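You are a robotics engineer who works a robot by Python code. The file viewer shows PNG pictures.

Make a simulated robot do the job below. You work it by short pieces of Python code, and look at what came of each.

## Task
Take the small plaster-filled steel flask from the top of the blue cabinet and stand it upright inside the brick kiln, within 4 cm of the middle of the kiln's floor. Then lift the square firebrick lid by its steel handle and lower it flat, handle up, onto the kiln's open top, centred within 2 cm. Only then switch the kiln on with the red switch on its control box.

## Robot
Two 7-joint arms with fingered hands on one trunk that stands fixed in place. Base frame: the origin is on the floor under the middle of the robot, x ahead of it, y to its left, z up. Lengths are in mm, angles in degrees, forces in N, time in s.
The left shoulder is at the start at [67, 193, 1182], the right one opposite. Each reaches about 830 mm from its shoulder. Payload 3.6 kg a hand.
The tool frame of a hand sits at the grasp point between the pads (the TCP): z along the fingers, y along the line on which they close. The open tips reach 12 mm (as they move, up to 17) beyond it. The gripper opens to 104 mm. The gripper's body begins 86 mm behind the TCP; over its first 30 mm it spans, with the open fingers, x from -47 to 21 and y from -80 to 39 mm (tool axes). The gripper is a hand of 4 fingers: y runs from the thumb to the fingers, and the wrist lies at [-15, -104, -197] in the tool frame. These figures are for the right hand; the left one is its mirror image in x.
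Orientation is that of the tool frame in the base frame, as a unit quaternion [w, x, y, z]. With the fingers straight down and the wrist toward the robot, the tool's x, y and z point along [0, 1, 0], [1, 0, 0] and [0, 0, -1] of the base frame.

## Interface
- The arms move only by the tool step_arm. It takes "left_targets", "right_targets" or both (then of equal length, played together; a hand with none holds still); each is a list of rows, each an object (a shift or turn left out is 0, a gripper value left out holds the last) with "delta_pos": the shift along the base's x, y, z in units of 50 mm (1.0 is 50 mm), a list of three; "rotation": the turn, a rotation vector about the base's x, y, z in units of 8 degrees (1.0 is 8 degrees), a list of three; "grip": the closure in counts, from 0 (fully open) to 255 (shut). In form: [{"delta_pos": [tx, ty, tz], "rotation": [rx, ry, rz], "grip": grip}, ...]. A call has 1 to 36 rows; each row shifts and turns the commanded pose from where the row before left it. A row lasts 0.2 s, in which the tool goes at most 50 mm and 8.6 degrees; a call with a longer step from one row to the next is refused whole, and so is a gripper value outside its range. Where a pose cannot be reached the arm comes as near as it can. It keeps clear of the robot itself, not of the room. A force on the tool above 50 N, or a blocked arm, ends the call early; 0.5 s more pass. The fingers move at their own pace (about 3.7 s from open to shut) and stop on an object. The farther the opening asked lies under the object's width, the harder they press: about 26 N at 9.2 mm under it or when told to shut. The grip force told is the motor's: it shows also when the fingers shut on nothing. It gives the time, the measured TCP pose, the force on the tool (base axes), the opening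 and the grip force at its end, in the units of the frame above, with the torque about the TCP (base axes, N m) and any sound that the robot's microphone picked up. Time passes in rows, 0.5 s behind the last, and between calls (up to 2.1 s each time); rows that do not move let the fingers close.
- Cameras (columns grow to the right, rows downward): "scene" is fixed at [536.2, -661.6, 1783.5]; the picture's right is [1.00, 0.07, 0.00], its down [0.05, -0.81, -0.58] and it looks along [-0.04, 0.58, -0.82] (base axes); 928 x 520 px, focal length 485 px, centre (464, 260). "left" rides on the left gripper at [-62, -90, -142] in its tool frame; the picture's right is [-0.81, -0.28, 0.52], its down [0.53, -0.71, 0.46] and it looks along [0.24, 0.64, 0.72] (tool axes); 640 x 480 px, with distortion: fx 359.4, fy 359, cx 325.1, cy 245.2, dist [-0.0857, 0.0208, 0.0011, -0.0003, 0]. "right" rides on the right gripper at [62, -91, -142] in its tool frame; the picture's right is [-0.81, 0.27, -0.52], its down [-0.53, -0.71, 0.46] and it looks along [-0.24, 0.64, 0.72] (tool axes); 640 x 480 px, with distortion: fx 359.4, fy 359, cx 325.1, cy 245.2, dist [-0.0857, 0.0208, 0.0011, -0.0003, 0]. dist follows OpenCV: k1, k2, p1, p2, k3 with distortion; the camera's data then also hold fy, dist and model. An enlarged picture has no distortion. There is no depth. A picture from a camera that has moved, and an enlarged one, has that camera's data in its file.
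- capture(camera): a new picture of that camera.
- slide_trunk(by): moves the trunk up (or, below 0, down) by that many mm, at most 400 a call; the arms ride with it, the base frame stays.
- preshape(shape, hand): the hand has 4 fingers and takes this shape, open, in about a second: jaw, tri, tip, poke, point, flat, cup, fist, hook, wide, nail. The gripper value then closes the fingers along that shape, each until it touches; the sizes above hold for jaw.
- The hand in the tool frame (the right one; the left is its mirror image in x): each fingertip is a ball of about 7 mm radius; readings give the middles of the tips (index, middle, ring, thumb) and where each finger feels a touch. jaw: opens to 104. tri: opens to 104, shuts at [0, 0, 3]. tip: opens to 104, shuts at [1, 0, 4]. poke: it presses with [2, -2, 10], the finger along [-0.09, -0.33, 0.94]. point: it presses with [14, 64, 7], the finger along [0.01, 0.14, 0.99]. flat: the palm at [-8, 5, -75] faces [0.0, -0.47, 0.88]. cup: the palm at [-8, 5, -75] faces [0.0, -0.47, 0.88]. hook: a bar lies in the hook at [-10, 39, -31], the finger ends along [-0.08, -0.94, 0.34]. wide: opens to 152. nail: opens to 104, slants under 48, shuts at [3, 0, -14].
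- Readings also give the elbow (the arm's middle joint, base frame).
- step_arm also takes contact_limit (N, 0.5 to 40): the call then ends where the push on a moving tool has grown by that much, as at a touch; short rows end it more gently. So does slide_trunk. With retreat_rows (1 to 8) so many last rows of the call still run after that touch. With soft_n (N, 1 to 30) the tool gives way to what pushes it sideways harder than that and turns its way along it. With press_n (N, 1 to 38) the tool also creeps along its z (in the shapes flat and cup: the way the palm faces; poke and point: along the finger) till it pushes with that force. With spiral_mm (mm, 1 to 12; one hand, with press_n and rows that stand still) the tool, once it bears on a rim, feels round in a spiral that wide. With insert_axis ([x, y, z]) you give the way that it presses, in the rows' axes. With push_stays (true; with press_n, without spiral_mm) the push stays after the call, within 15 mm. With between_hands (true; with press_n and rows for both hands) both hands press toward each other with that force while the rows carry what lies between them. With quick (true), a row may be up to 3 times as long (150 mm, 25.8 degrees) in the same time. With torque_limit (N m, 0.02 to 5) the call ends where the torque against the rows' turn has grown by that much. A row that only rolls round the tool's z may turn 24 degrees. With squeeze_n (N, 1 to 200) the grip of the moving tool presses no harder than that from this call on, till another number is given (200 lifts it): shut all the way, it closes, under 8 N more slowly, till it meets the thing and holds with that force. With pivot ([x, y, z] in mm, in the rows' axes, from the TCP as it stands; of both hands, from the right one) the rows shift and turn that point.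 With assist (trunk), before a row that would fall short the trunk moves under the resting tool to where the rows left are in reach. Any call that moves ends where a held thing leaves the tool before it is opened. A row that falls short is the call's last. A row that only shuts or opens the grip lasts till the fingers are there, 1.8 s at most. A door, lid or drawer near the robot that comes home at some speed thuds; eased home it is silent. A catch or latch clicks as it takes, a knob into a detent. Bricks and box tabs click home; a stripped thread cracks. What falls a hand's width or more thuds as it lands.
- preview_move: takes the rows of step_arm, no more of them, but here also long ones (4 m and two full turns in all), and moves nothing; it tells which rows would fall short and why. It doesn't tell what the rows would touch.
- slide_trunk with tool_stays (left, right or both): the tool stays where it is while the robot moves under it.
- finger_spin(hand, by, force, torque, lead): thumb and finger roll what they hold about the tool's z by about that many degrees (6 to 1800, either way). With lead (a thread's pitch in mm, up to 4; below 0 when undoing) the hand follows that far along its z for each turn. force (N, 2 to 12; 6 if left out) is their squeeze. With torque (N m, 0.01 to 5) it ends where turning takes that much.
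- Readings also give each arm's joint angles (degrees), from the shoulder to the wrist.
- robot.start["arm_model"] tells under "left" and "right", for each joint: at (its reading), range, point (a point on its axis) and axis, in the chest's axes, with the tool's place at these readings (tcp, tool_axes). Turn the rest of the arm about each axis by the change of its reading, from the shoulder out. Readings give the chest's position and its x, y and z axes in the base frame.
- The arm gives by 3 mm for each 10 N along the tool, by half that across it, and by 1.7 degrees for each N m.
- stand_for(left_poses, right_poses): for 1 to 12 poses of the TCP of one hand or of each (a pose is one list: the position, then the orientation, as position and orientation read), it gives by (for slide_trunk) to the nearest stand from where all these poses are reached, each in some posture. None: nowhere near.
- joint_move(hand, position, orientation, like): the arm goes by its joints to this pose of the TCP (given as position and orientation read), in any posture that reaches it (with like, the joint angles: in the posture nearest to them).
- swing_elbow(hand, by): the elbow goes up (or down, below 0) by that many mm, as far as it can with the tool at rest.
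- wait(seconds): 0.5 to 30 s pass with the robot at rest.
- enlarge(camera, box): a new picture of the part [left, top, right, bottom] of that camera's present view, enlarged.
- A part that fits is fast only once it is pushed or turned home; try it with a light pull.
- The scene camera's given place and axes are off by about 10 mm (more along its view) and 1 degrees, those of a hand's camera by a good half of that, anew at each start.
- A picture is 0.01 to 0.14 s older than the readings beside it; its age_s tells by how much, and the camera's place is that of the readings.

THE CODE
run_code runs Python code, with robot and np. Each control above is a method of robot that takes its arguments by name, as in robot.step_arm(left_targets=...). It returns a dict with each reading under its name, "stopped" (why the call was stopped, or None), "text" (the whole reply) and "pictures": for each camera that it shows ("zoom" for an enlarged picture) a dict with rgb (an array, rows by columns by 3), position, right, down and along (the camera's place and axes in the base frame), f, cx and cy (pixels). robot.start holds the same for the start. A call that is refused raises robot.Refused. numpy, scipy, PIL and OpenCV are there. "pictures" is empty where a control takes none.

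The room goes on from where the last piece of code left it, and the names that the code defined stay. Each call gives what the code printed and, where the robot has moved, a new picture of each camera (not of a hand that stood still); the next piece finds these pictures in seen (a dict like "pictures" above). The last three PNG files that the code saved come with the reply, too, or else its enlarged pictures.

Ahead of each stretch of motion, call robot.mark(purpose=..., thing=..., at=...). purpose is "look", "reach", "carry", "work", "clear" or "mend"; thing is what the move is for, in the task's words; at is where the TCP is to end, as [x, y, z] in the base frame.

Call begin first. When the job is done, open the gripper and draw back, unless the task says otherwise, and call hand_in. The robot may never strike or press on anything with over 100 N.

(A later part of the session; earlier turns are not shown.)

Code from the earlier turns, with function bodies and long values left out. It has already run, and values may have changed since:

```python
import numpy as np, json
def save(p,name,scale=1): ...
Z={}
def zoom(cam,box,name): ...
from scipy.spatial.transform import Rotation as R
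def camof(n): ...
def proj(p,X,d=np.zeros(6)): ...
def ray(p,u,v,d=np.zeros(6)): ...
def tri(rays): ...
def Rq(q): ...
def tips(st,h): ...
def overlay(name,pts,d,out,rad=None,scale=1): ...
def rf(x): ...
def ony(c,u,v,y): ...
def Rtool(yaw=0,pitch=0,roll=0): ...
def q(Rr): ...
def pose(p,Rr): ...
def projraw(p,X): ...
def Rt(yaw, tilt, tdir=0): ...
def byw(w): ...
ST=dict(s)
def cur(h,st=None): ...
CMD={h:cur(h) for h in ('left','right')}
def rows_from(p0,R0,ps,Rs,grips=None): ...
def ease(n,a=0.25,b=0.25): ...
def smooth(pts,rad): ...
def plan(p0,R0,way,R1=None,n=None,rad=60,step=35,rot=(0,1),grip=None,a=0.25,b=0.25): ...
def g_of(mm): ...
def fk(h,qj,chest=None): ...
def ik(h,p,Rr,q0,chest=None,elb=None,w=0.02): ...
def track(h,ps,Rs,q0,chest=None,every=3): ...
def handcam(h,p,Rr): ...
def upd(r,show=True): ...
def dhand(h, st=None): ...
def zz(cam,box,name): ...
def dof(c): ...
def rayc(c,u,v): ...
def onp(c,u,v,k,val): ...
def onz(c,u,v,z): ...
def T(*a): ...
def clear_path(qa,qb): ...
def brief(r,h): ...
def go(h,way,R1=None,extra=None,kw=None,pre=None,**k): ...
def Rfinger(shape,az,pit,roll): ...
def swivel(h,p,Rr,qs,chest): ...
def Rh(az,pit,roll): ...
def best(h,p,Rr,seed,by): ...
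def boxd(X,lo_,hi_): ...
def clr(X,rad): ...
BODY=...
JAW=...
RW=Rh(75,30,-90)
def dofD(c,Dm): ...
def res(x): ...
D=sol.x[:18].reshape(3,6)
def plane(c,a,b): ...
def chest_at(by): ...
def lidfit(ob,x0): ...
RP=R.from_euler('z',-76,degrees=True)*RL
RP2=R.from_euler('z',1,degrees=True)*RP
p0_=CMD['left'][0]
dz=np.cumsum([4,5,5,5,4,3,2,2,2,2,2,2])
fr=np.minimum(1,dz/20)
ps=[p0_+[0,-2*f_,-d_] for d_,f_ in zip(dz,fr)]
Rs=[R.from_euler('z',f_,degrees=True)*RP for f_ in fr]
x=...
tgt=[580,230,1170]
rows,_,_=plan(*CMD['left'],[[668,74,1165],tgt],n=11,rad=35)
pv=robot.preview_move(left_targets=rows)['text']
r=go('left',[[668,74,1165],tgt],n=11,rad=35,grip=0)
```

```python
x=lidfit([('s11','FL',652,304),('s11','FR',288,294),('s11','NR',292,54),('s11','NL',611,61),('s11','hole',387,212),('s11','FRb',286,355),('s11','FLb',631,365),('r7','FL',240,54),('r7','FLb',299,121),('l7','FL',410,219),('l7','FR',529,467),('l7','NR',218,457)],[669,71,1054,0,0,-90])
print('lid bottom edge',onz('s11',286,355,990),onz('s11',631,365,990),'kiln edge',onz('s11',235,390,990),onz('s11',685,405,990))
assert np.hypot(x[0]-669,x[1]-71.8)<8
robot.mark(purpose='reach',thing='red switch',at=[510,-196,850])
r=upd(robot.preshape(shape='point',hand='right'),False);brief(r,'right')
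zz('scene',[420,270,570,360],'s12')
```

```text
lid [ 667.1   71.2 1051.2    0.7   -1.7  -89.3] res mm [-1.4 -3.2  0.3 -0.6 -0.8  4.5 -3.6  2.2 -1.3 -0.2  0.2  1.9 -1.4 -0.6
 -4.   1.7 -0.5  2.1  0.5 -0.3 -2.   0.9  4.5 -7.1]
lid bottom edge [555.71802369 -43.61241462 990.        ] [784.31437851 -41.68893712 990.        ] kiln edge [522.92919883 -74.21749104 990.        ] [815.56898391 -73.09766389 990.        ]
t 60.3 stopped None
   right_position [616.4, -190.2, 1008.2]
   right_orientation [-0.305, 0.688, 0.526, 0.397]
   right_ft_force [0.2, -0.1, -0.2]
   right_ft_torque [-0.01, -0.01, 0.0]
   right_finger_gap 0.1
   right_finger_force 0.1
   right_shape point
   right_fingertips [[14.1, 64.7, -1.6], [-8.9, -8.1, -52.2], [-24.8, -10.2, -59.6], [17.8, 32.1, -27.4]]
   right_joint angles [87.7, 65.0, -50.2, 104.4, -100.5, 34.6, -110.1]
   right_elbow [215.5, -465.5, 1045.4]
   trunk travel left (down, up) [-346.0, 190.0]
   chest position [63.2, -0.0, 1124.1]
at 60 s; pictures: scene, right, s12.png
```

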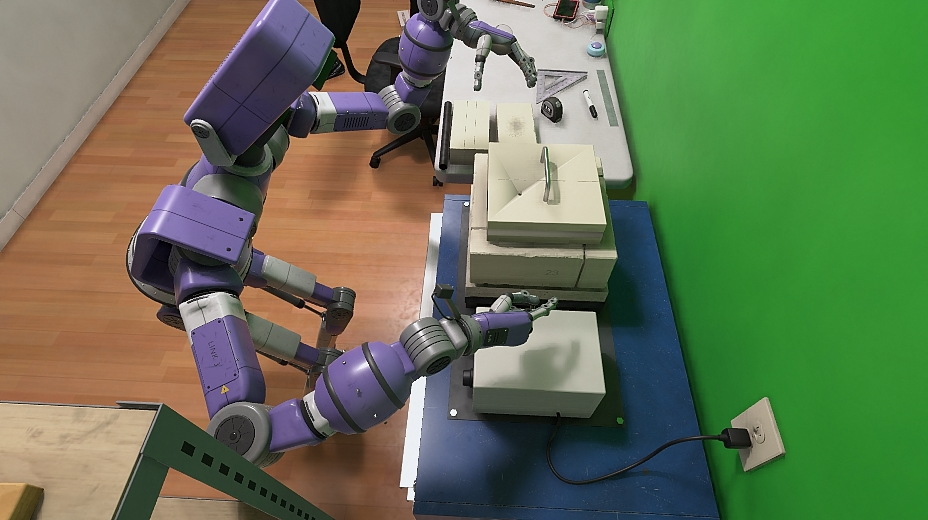

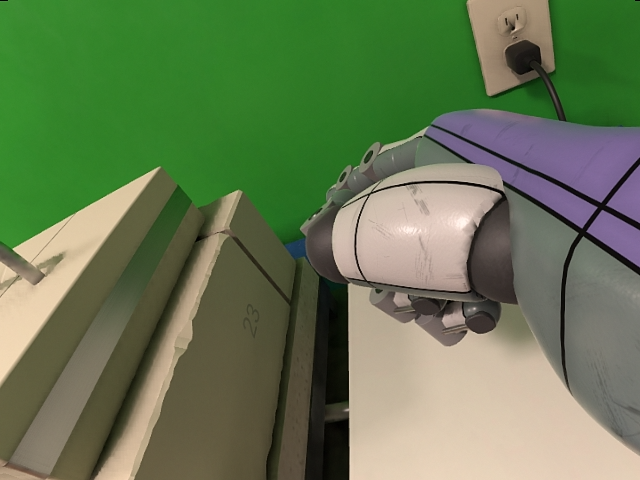

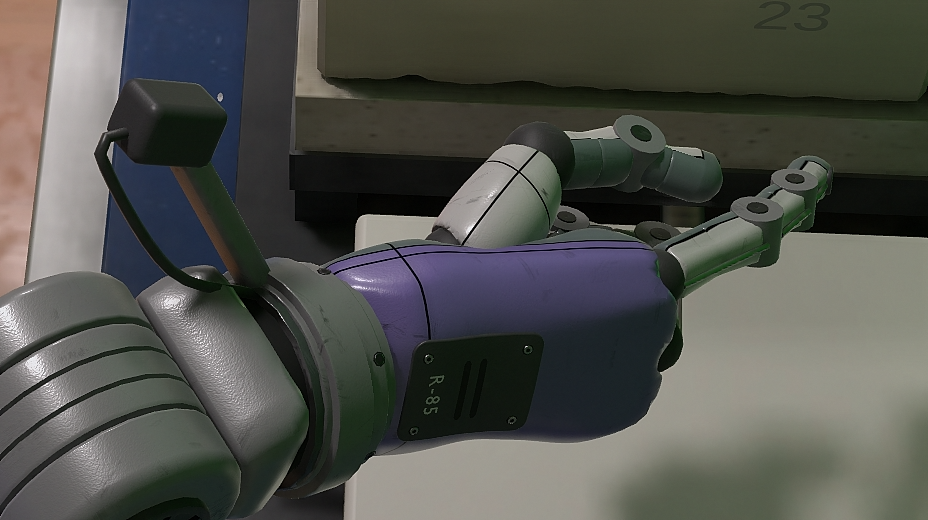

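```python
CMD['right']=(cur('right')[0],RW)
IX=np.array(ST['right_fingertips'][0])
PT=np.array([(*IX,7.5),(14,61,-18,9),(13,57,-42,11),(12,42,-75,13),(-36,42,-75,13),(-12,22,-35,12),(-33,22,-38,12),(-12,-3,-35,11),(-30,-3,-40,11),(18,32,-27,8),(19,14,-33,10),(17,-15,-38,14),(10,-30,-60,20)]+BODY,float)
RS=Rfinger('point',55,27,-180)
hdir=np.array([np.cos(np.radians(55)),np.sin(np.radians(55)),0])
bS=np.array([511,-194,796.]);bPre=bS-30*hdir+[0,0,6]
pPre=bPre-RS.apply(IX);print(pPre)
sw,ps,Rs=plan(*CMD['right'],[[470,-215,1030],pPre+[-15,-10,60],pPre],RS,n=20,rad=[60,30],rot=(0.05,0.95))
print([round(clr(p+Rr.apply(PT[:,:3]),PT[:,3])) for p,Rr in zip(ps,Rs)],max(np.linalg.norm(r_['rotation'])*8 for r_ in sw))
qq=track('right',ps,Rs,ST['right_joint angles'])
print(robot.preview_move(right_targets=sw+[{'delta_pos':((bS-bPre)/50).tolist()},{'delta_pos':[0,0,.6]}])['text'])
print([round(clr(bS+[0,0,d]-RS.apply(IX)+RS.apply(PT[1:,:3]),PT[1:,3])) for d in (0,30)])
```

```text
[ 495.11286932 -192.15928116  862.72849533]
[66, 67, 68, 67, 67, 67, 70, 74, 63, 45, 27, 21, 26, 28, 21, 25, 28, 19, 13, 12] 7.406356872861729
[ 614. -191. 1008.] [  88.   66.  -50.  105. -100.   35. -110.] 0.0 elbow [ 214. -467. 1045.] wrist [ 467. -336. 1094.]
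[ 586. -195. 1013.] [  86.   71.  -49.  112. -103.   36.  -98.] 0.0 elbow [ 191. -480. 1057.] wrist [ 437. -336. 1103.]
[ 531. -205. 1021.] [  86.   81.  -47.  124. -103.   44.  -70.] 0.0 elbow [ 149. -497. 1087.] wrist [ 383. -332. 1131.]
[ 479. -211. 1005.] [ 85.  90. -48. 133. -98.  48. -49.] 0.0 elbow [ 111. -504. 1115.] wrist [ 340. -329. 1135.]
[ 478. -205.  948.] [ 81.  85. -51. 131. -98.  52. -31.] 0.0 elbow [ 130. -502. 1095.] wrist [ 354. -319. 1096.]
[ 488. -197.  893.] [ 79.  78. -55. 124. -96.  55. -18.] 0.0 elbow [ 156. -493. 1065.] wrist [ 383. -313. 1053.]
[ 495. -192.  865.] [ 77.  74. -56. 121. -96.  54. -15.] 0.0 elbow [ 168. -486. 1049.] wrist [ 396. -310. 1028.]
[ 495. -192.  863.] [ 77.  74. -56. 121. -96.  54. -15.] 0.0 elbow [ 168. -486. 1048.] wrist [ 397. -310. 1026.]
every row is in reach
right fingertips at the last pose, as now bent (base frame): [[512.0, -191.0, 828.0], [475.0, -204.0, 913.0], [460.0, -198.0, 916.0], [506.0, -206.0, 867.0]]
[13, 15]
at 62 s; pictures: scene
```

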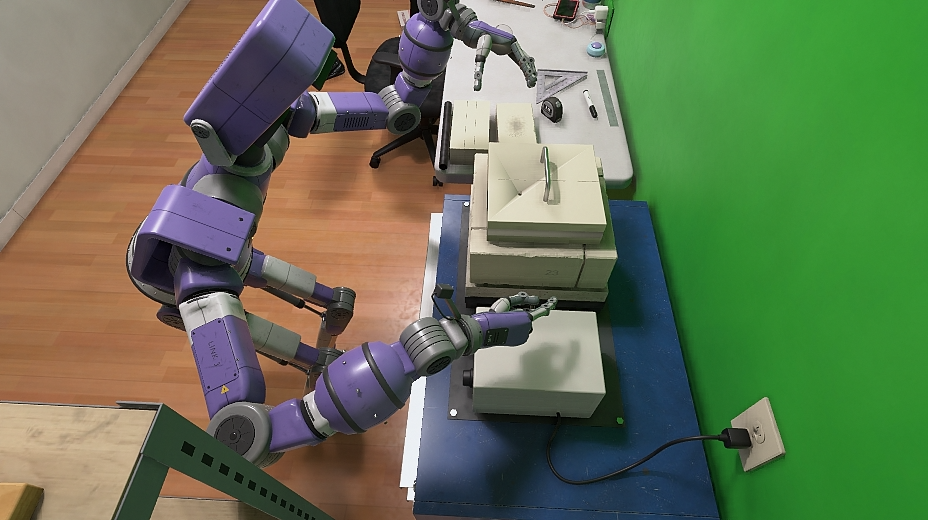

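```python
sw,ps,Rs=plan(*CMD['right'],[[472,-192,1030],pPre+[-12,-5,60],pPre],RS,n=20,rad=[60,30],rot=(0.05,0.95))
cl=[round(clr(p+Rr.apply(PT[:,:3]),PT[:,3])) for p,Rr in zip(ps,Rs)];print(cl)
lev=np.linspace([505,-196.4,813],[535,-196,824],8)
print([round(np.linalg.norm(lev-(p+Rr.apply(IX)),axis=1).min()-13) for p,Rr in zip(ps,Rs)][-6:])
pv=robot.preview_move(right_targets=sw)['text'];assert 'fall short' not in pv and min(cl)>9
robot.mark(purpose='reach',thing='red switch',at=(bS-RS.apply(IX)).round().tolist())
r=upd(robot.step_arm(right_targets=sw),False);brief(r,'right');CMD['right']=(pPre,RS) if not r['stopped'] else cur('right')
print('index',tips(ST,'right')[0],'wanted',bPre)
zz('right',[150,80,420,300],'r8')
zz('scene',[410,300,510,390],'s13')
```

```text
[66, 67, 68, 67, 67, 67, 70, 73, 62, 44, 25, 18, 23, 28, 22, 24, 28, 19, 13, 12]
[37, 23, 15, 13, 14, 14]
t 69.0 stopped None
   right_position [494.0, -189.7, 863.3]
   right_orientation [-0.555, 0.778, -0.243, 0.168]
   right_ft_force [0.2, -0.2, -1.1]
   right_ft_torque [0.01, -0.02, -0.01]
   right_finger_gap 0.1
   right_finger_force 0.1
   right_shape point
   right_fingertips [[14.4, 62.4, -0.1], [-9.4, -7.5, -56.5], [-24.6, -9.2, -62.0], [18.2, 31.2, -27.2]]
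   right_joint angles [75.7, 73.6, -54.7, 120.5, -96.2, 54.8, -15.2]
   right_elbow [167.4, -483.8, 1044.4]
   right joints allow a turn about the tool's z of [240.0, -50.0]
   trunk travel left (down, up) [-346.0, 190.0]
   chest position [63.2, -0.0, 1124.2]
index [ 493.88428475 -214.51929717  804.26510271] wanted [ 493.79270691 -218.57456133  802.        ]
at 69 s; pictures: scene, right, r8.png, s13.png
```

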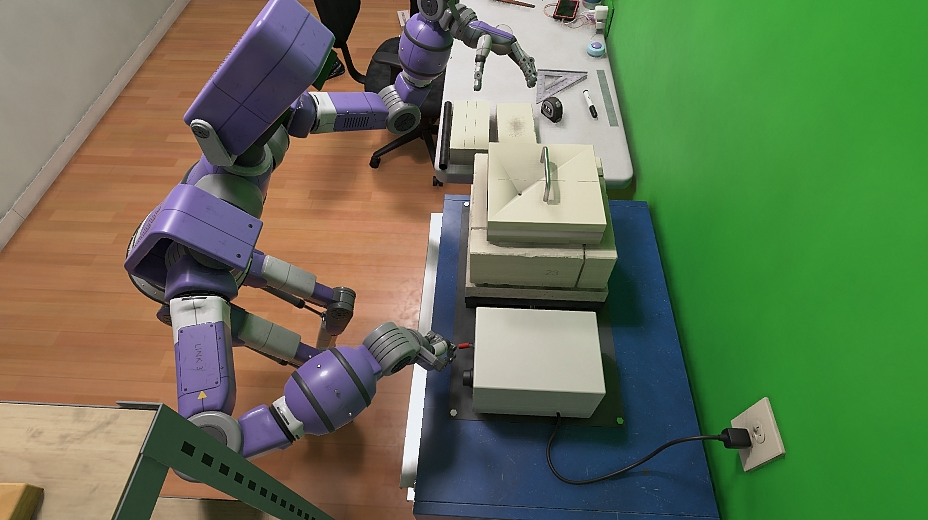

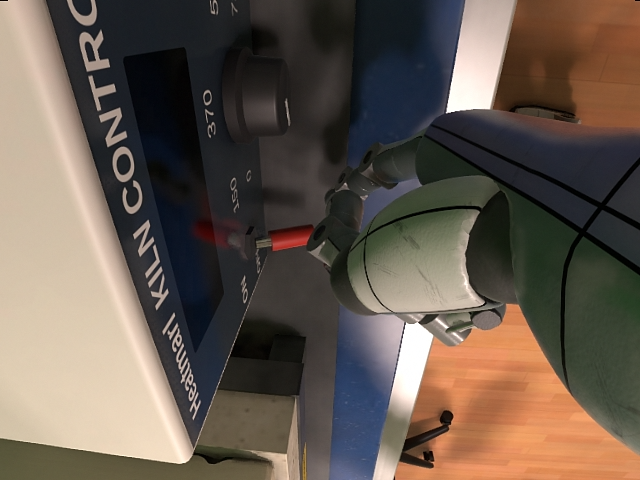

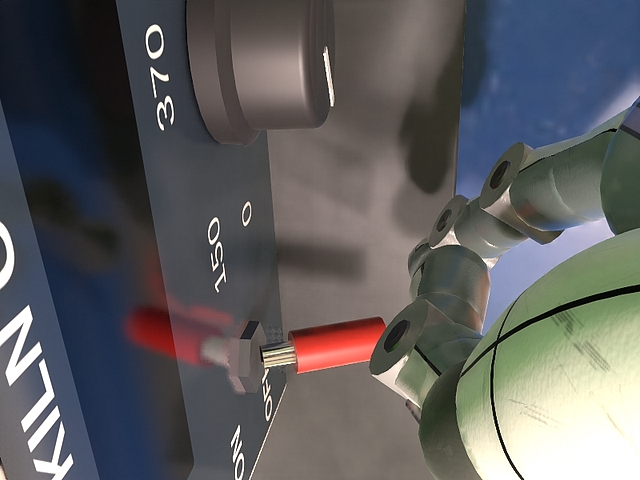

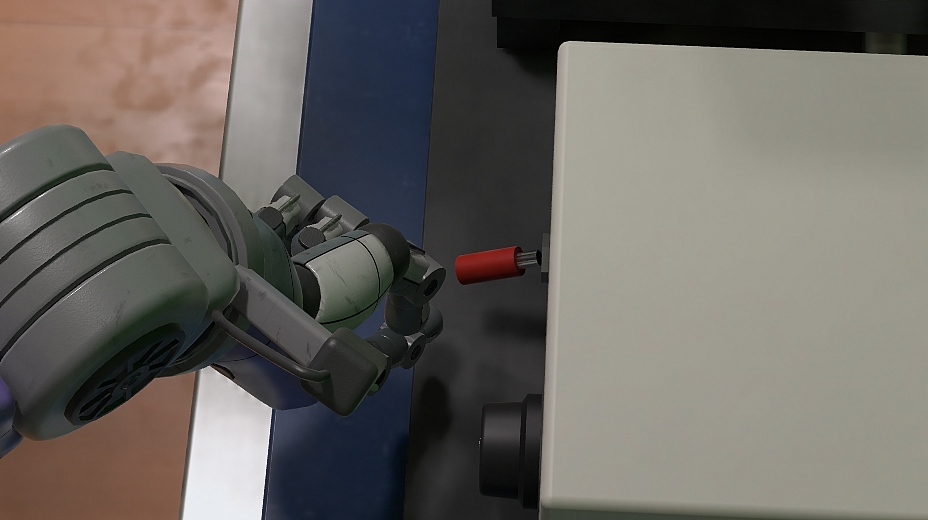

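```python
print('red base',T(('r8',293,352),('s13',520,262),('r2_sw',220,270),('r_sw',245,264)))
print('red base2',T(('r8',293,352),('s13',520,262)))
X=tips(ST,'right')[0];print(proj(Z['s13'],X,D[0]),proj(Z['r8'],X,dof('r8')),'tip seen',T(('s13',425,323),('r8',432,260)))
print('plate edge',[ (z,onz('r8',462,60,z)[0].round(1),onz('s13',431,150,z)[0].round(1),onz('r2_sw',212,432,z)[0].round(1),onz('r_sw',60,443,z)[0].round(1)) for z in (778,782,786)])
```

```text
red base (array([ 528.46469628, -196.27831518,  818.98704915]), [np.float64(1.1001357678979335), np.float64(1.0860125897457866), np.float64(0.134132022485361), np.float64(0.2313729296180176)])
red base2 (array([ 528.4406239 , -195.64398442,  817.71996025]), [np.float64(1.0651732289222196), np.float64(1.0651732289221927)])
[426.26253082 322.79225755] [430.73366148 275.93272986] tip seen (array([ 493.64915935, -216.61170164,  803.80402501]), [np.float64(2.0815935189854544), np.float64(2.0815935189854886)])
plate edge [(778, np.float64(489.2), np.float64(490.0), np.float64(490.7), np.float64(490.8)), (782, np.float64(489.1), np.float64(490.2), np.float64(489.7), np.float64(489.4)), (786, np.float64(489.1), np.float64(490.4), np.float64(488.7), np.float64(488.1))]
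at 69 s; pictures: none, as the robot has not moved
```

```python
d=np.array([511,-194.5,794.5])-np.array([493.8,-215.5,804])
c0=CMD['right'][0]
robot.mark(purpose='work',thing='red switch',at=(cur('right')[0]+d+[0,0,28]).round().tolist())
ps=[c0+d*[.2,.2,.5],c0+d*[.5,.5,.9],c0+d*[.8,.8,1],c0+d]+[c0+d+[0,0,z] for z in (3,7,11,15,19,22,25,28)]
r=upd(robot.step_arm(right_targets=rows_from(c0,RS,ps,[RS]*len(ps)),contact_limit=10),False);brief(r,'right')
CMD['right']=(ps[-1],RS) if not r['stopped'] else (cur('right')[0],RS)
print('index',tips(ST,'right')[0])
zz('right',[150,80,420,300],'r9')
zz('scene',[410,300,510,390],'s14')
```

```text
t 72.5 stopped None
   right_position [512.0, -169.8, 881.1]
   right_orientation [-0.555, 0.778, -0.243, 0.168]
   right_ft_force [-0.7, 0.4, -1.8]
   right_ft_torque [0.05, 0.04, -0.02]
   right_finger_gap 0.1
   right_finger_force 0.0
   right_shape point
   right_fingertips [[14.2, 64.0, -0.7], [-9.4, -7.5, -56.5], [-24.6, -9.2, -62.0], [18.2, 31.2, -27.2]]
   right_touch [[15.1, 57.7, -8.3], None, None, None]
   right_joint angles [79.5, 68.2, -53.6, 119.2, -97.7, 60.4, -11.4]
   right_elbow [192.0, -477.0, 1030.9]
   right joints allow a turn about the tool's z of [360.0, -60.0]
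   trunk travel left (down, up) [-346.0, 190.0]
   chest position [63.3, -0.1, 1124.2]
  >> heard: click
index [ 511.09424975 -195.401378    820.75201693]
at 73 s; pictures: scene, right, r9.png, s14.png
```

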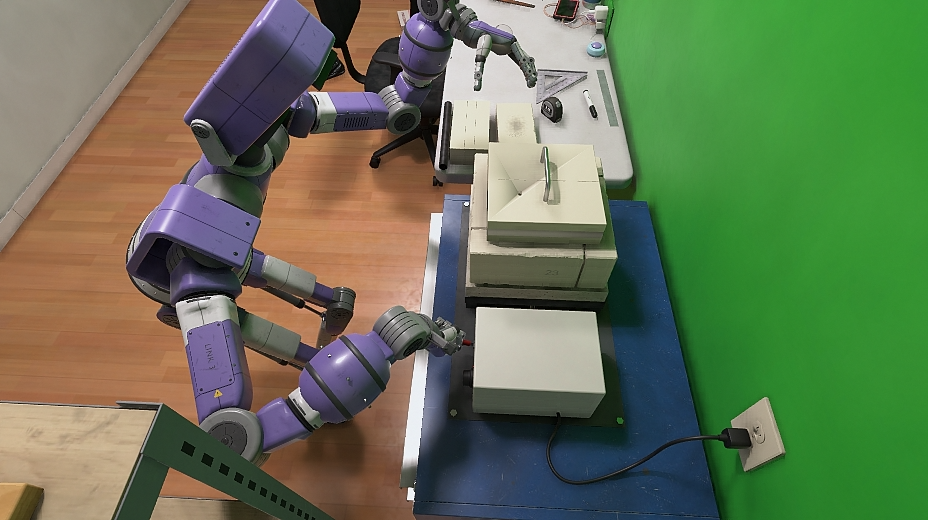

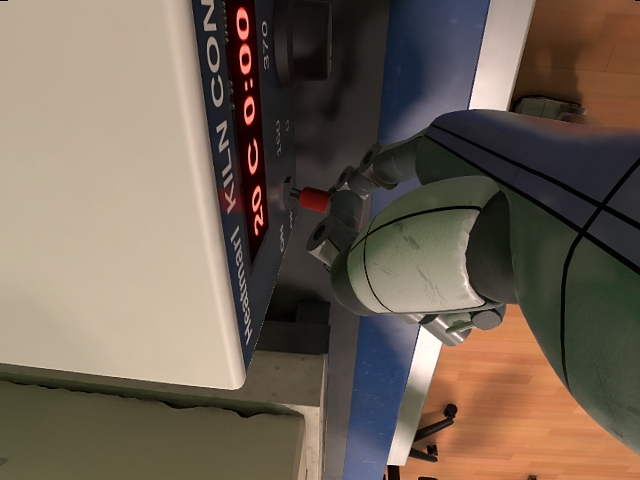

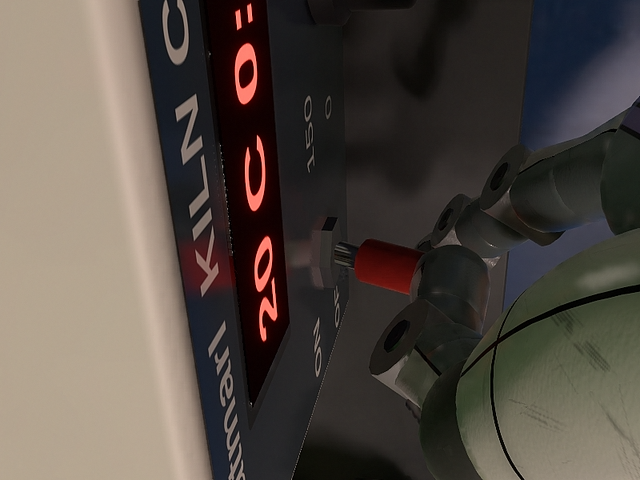

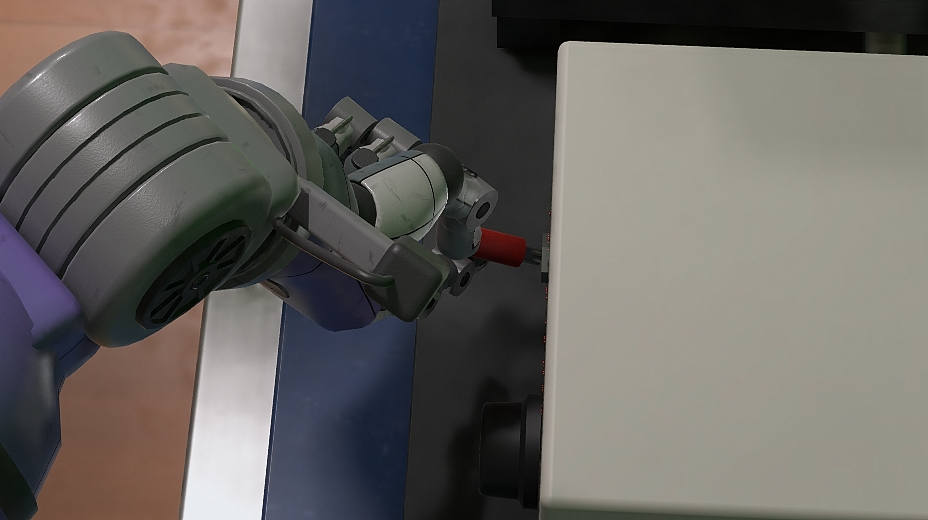

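```python
c0=CMD['right'][0];tgt=c0+[-80,0,25]
rows,_,_=plan(*CMD['right'],[c0+[-35,-5,-3],tgt],n=7,rad=15)
pv=robot.preview_move(right_targets=rows)['text'];print(pv);assert 'fall short' not in pv
robot.mark(purpose='clear',thing='red switch',at=tgt.round().tolist())
r=go('right',[c0+[-35,-5,-3],tgt],n=7,rad=15)
zz('right',[0,40,400,340],'r10')
zz('scene',[400,60,680,440],'s15')
```

```text
every row is in reach
right fingertips at the last pose, as now bent (base frame): [[431.0, -195.0, 847.0], [395.0, -207.0, 932.0], [380.0, -202.0, 936.0], [426.0, -209.0, 886.0]]
t 76.6 stopped None
   right_position [433.0, -169.9, 907.1]
   right_orientation [-0.555, 0.777, -0.243, 0.171]
   right_ft_force [-0.6, 0.7, 0.1]
   right_ft_torque [0.0, -0.02, 0.01]
   right_finger_gap 0.1
   right_finger_force 0.0
   right_shape point
   right_fingertips [[15.1, 62.1, 0.7], [-9.4, -7.5, -56.5], [-24.6, -9.2, -62.0], [18.2, 31.2, -27.2]]
   right_joint angles [75.1, 82.4, -50.9, 137.0, -97.1, 55.1, -3.3]
   right_elbow [135.8, -500.6, 1078.0]
   right joints allow a turn about the tool's z of [260.0, -20.0]
   trunk travel left (down, up) [-346.0, 190.0]
   chest position [63.2, -0.0, 1124.2]
at 77 s; pictures: scene, right, r10.png, s15.png
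```

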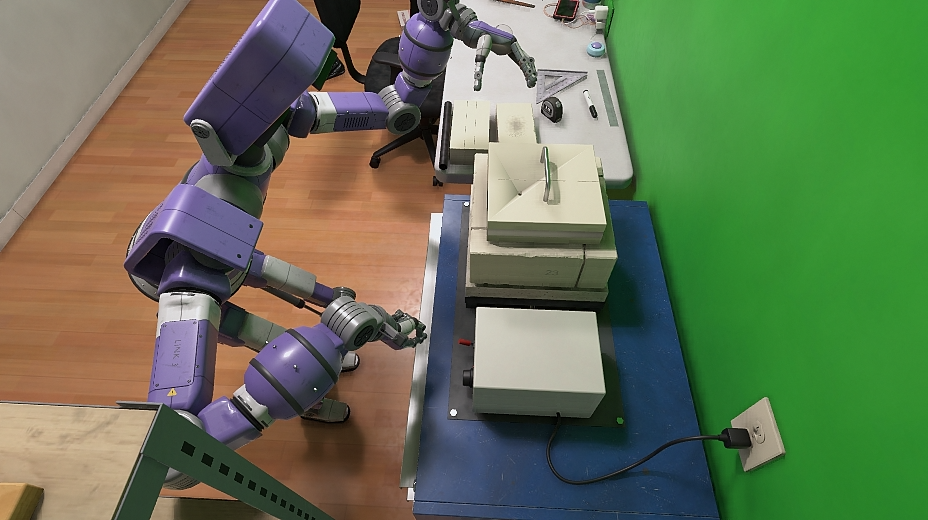

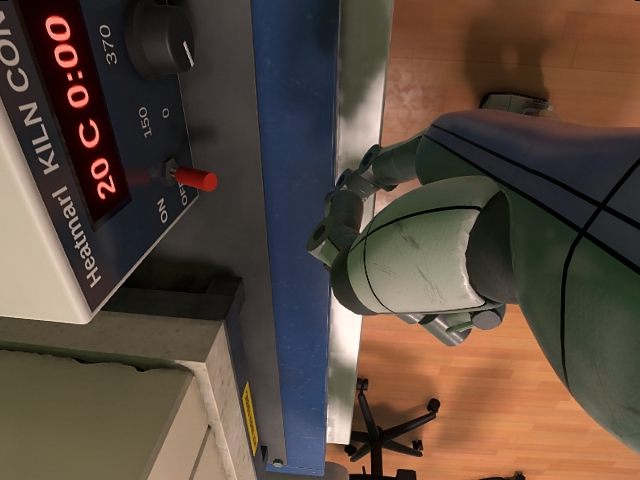

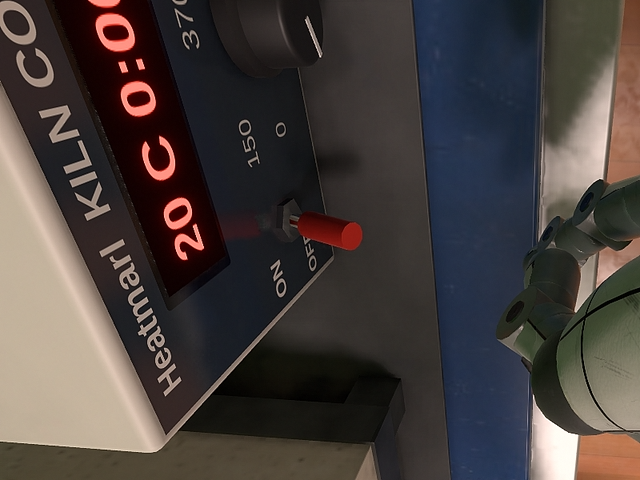

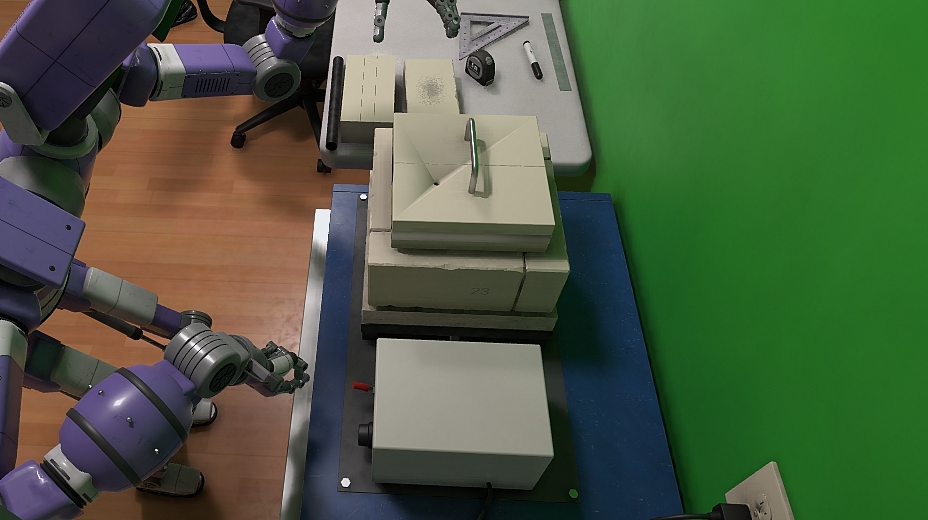

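```python
p,Rr=cur('right');print('clearance',clr(p+Rr.apply(JAW[:,:3]),JAW[:,3]))
r=upd(robot.preshape(shape='jaw',hand='right'))
```

```text
clearance 64.73889854750435
time: 79.8
left_position: [583.2, 229.2, 1172.2]
left_orientation: [0.378, 0.537, 0.696, -0.291]
left_ft_force: [-0.4, 0.6, 0.3]
left_ft_torque: [-0.01, -0.02, 0.03]
left_finger_gap: 97.2
left_finger_force: 0.1
left_shape: jaw
left_fingertips: [[-6.1, 56.4, 2.7], [10.9, 59.8, 5.2], [27.0, 59.7, -0.2], [0.1, -58.6, 0.9]]
left_joint angles: [90.7, 30.5, 6.9, 101.0, 61.2, -100.3, 58.3]
left_elbow: [324.5, 355.7, 999.2]
right_position: [433.2, -169.6, 907.1]
right_orientation: [-0.556, 0.777, -0.243, 0.17]
right_ft_force: [-0.9, -0.5, 0.0]
right_ft_torque: [0.0, -0.01, -0.03]
right_finger_gap: 95.4
right_finger_force: 0.0
right_shape: jaw
right_fingertips: [[6.8, 58.4, 2.9], [-10.7, 54.9, 5.2], [-28.0, 52.8, 2.7], [2.3, -53.7, 3.7]]
right_joint angles: [75.1, 82.3, -51.0, 136.9, -97.0, 55.1, -3.4]
right_elbow: [138.9, -499.6, 1078.3]
trunk travel left (down, up): [-346.0, 190.0]
chest position: [63.2, -0.0, 1124.2]
chest axes: [[0.8494, 0.0, -0.5278], [0.0, 1.0, 0.0], [0.5278, 0.0, 0.8494]]
at 80 s; pictures: scene, right
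```

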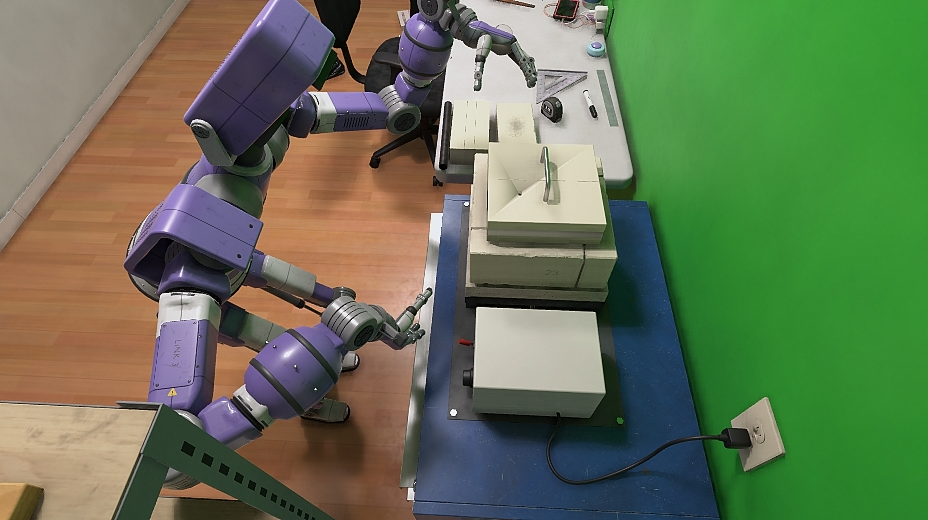

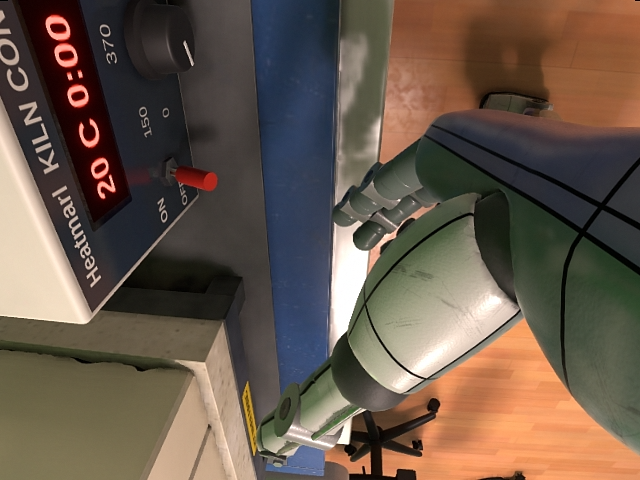

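Request:
hand_in()

```text
Handed in.
```

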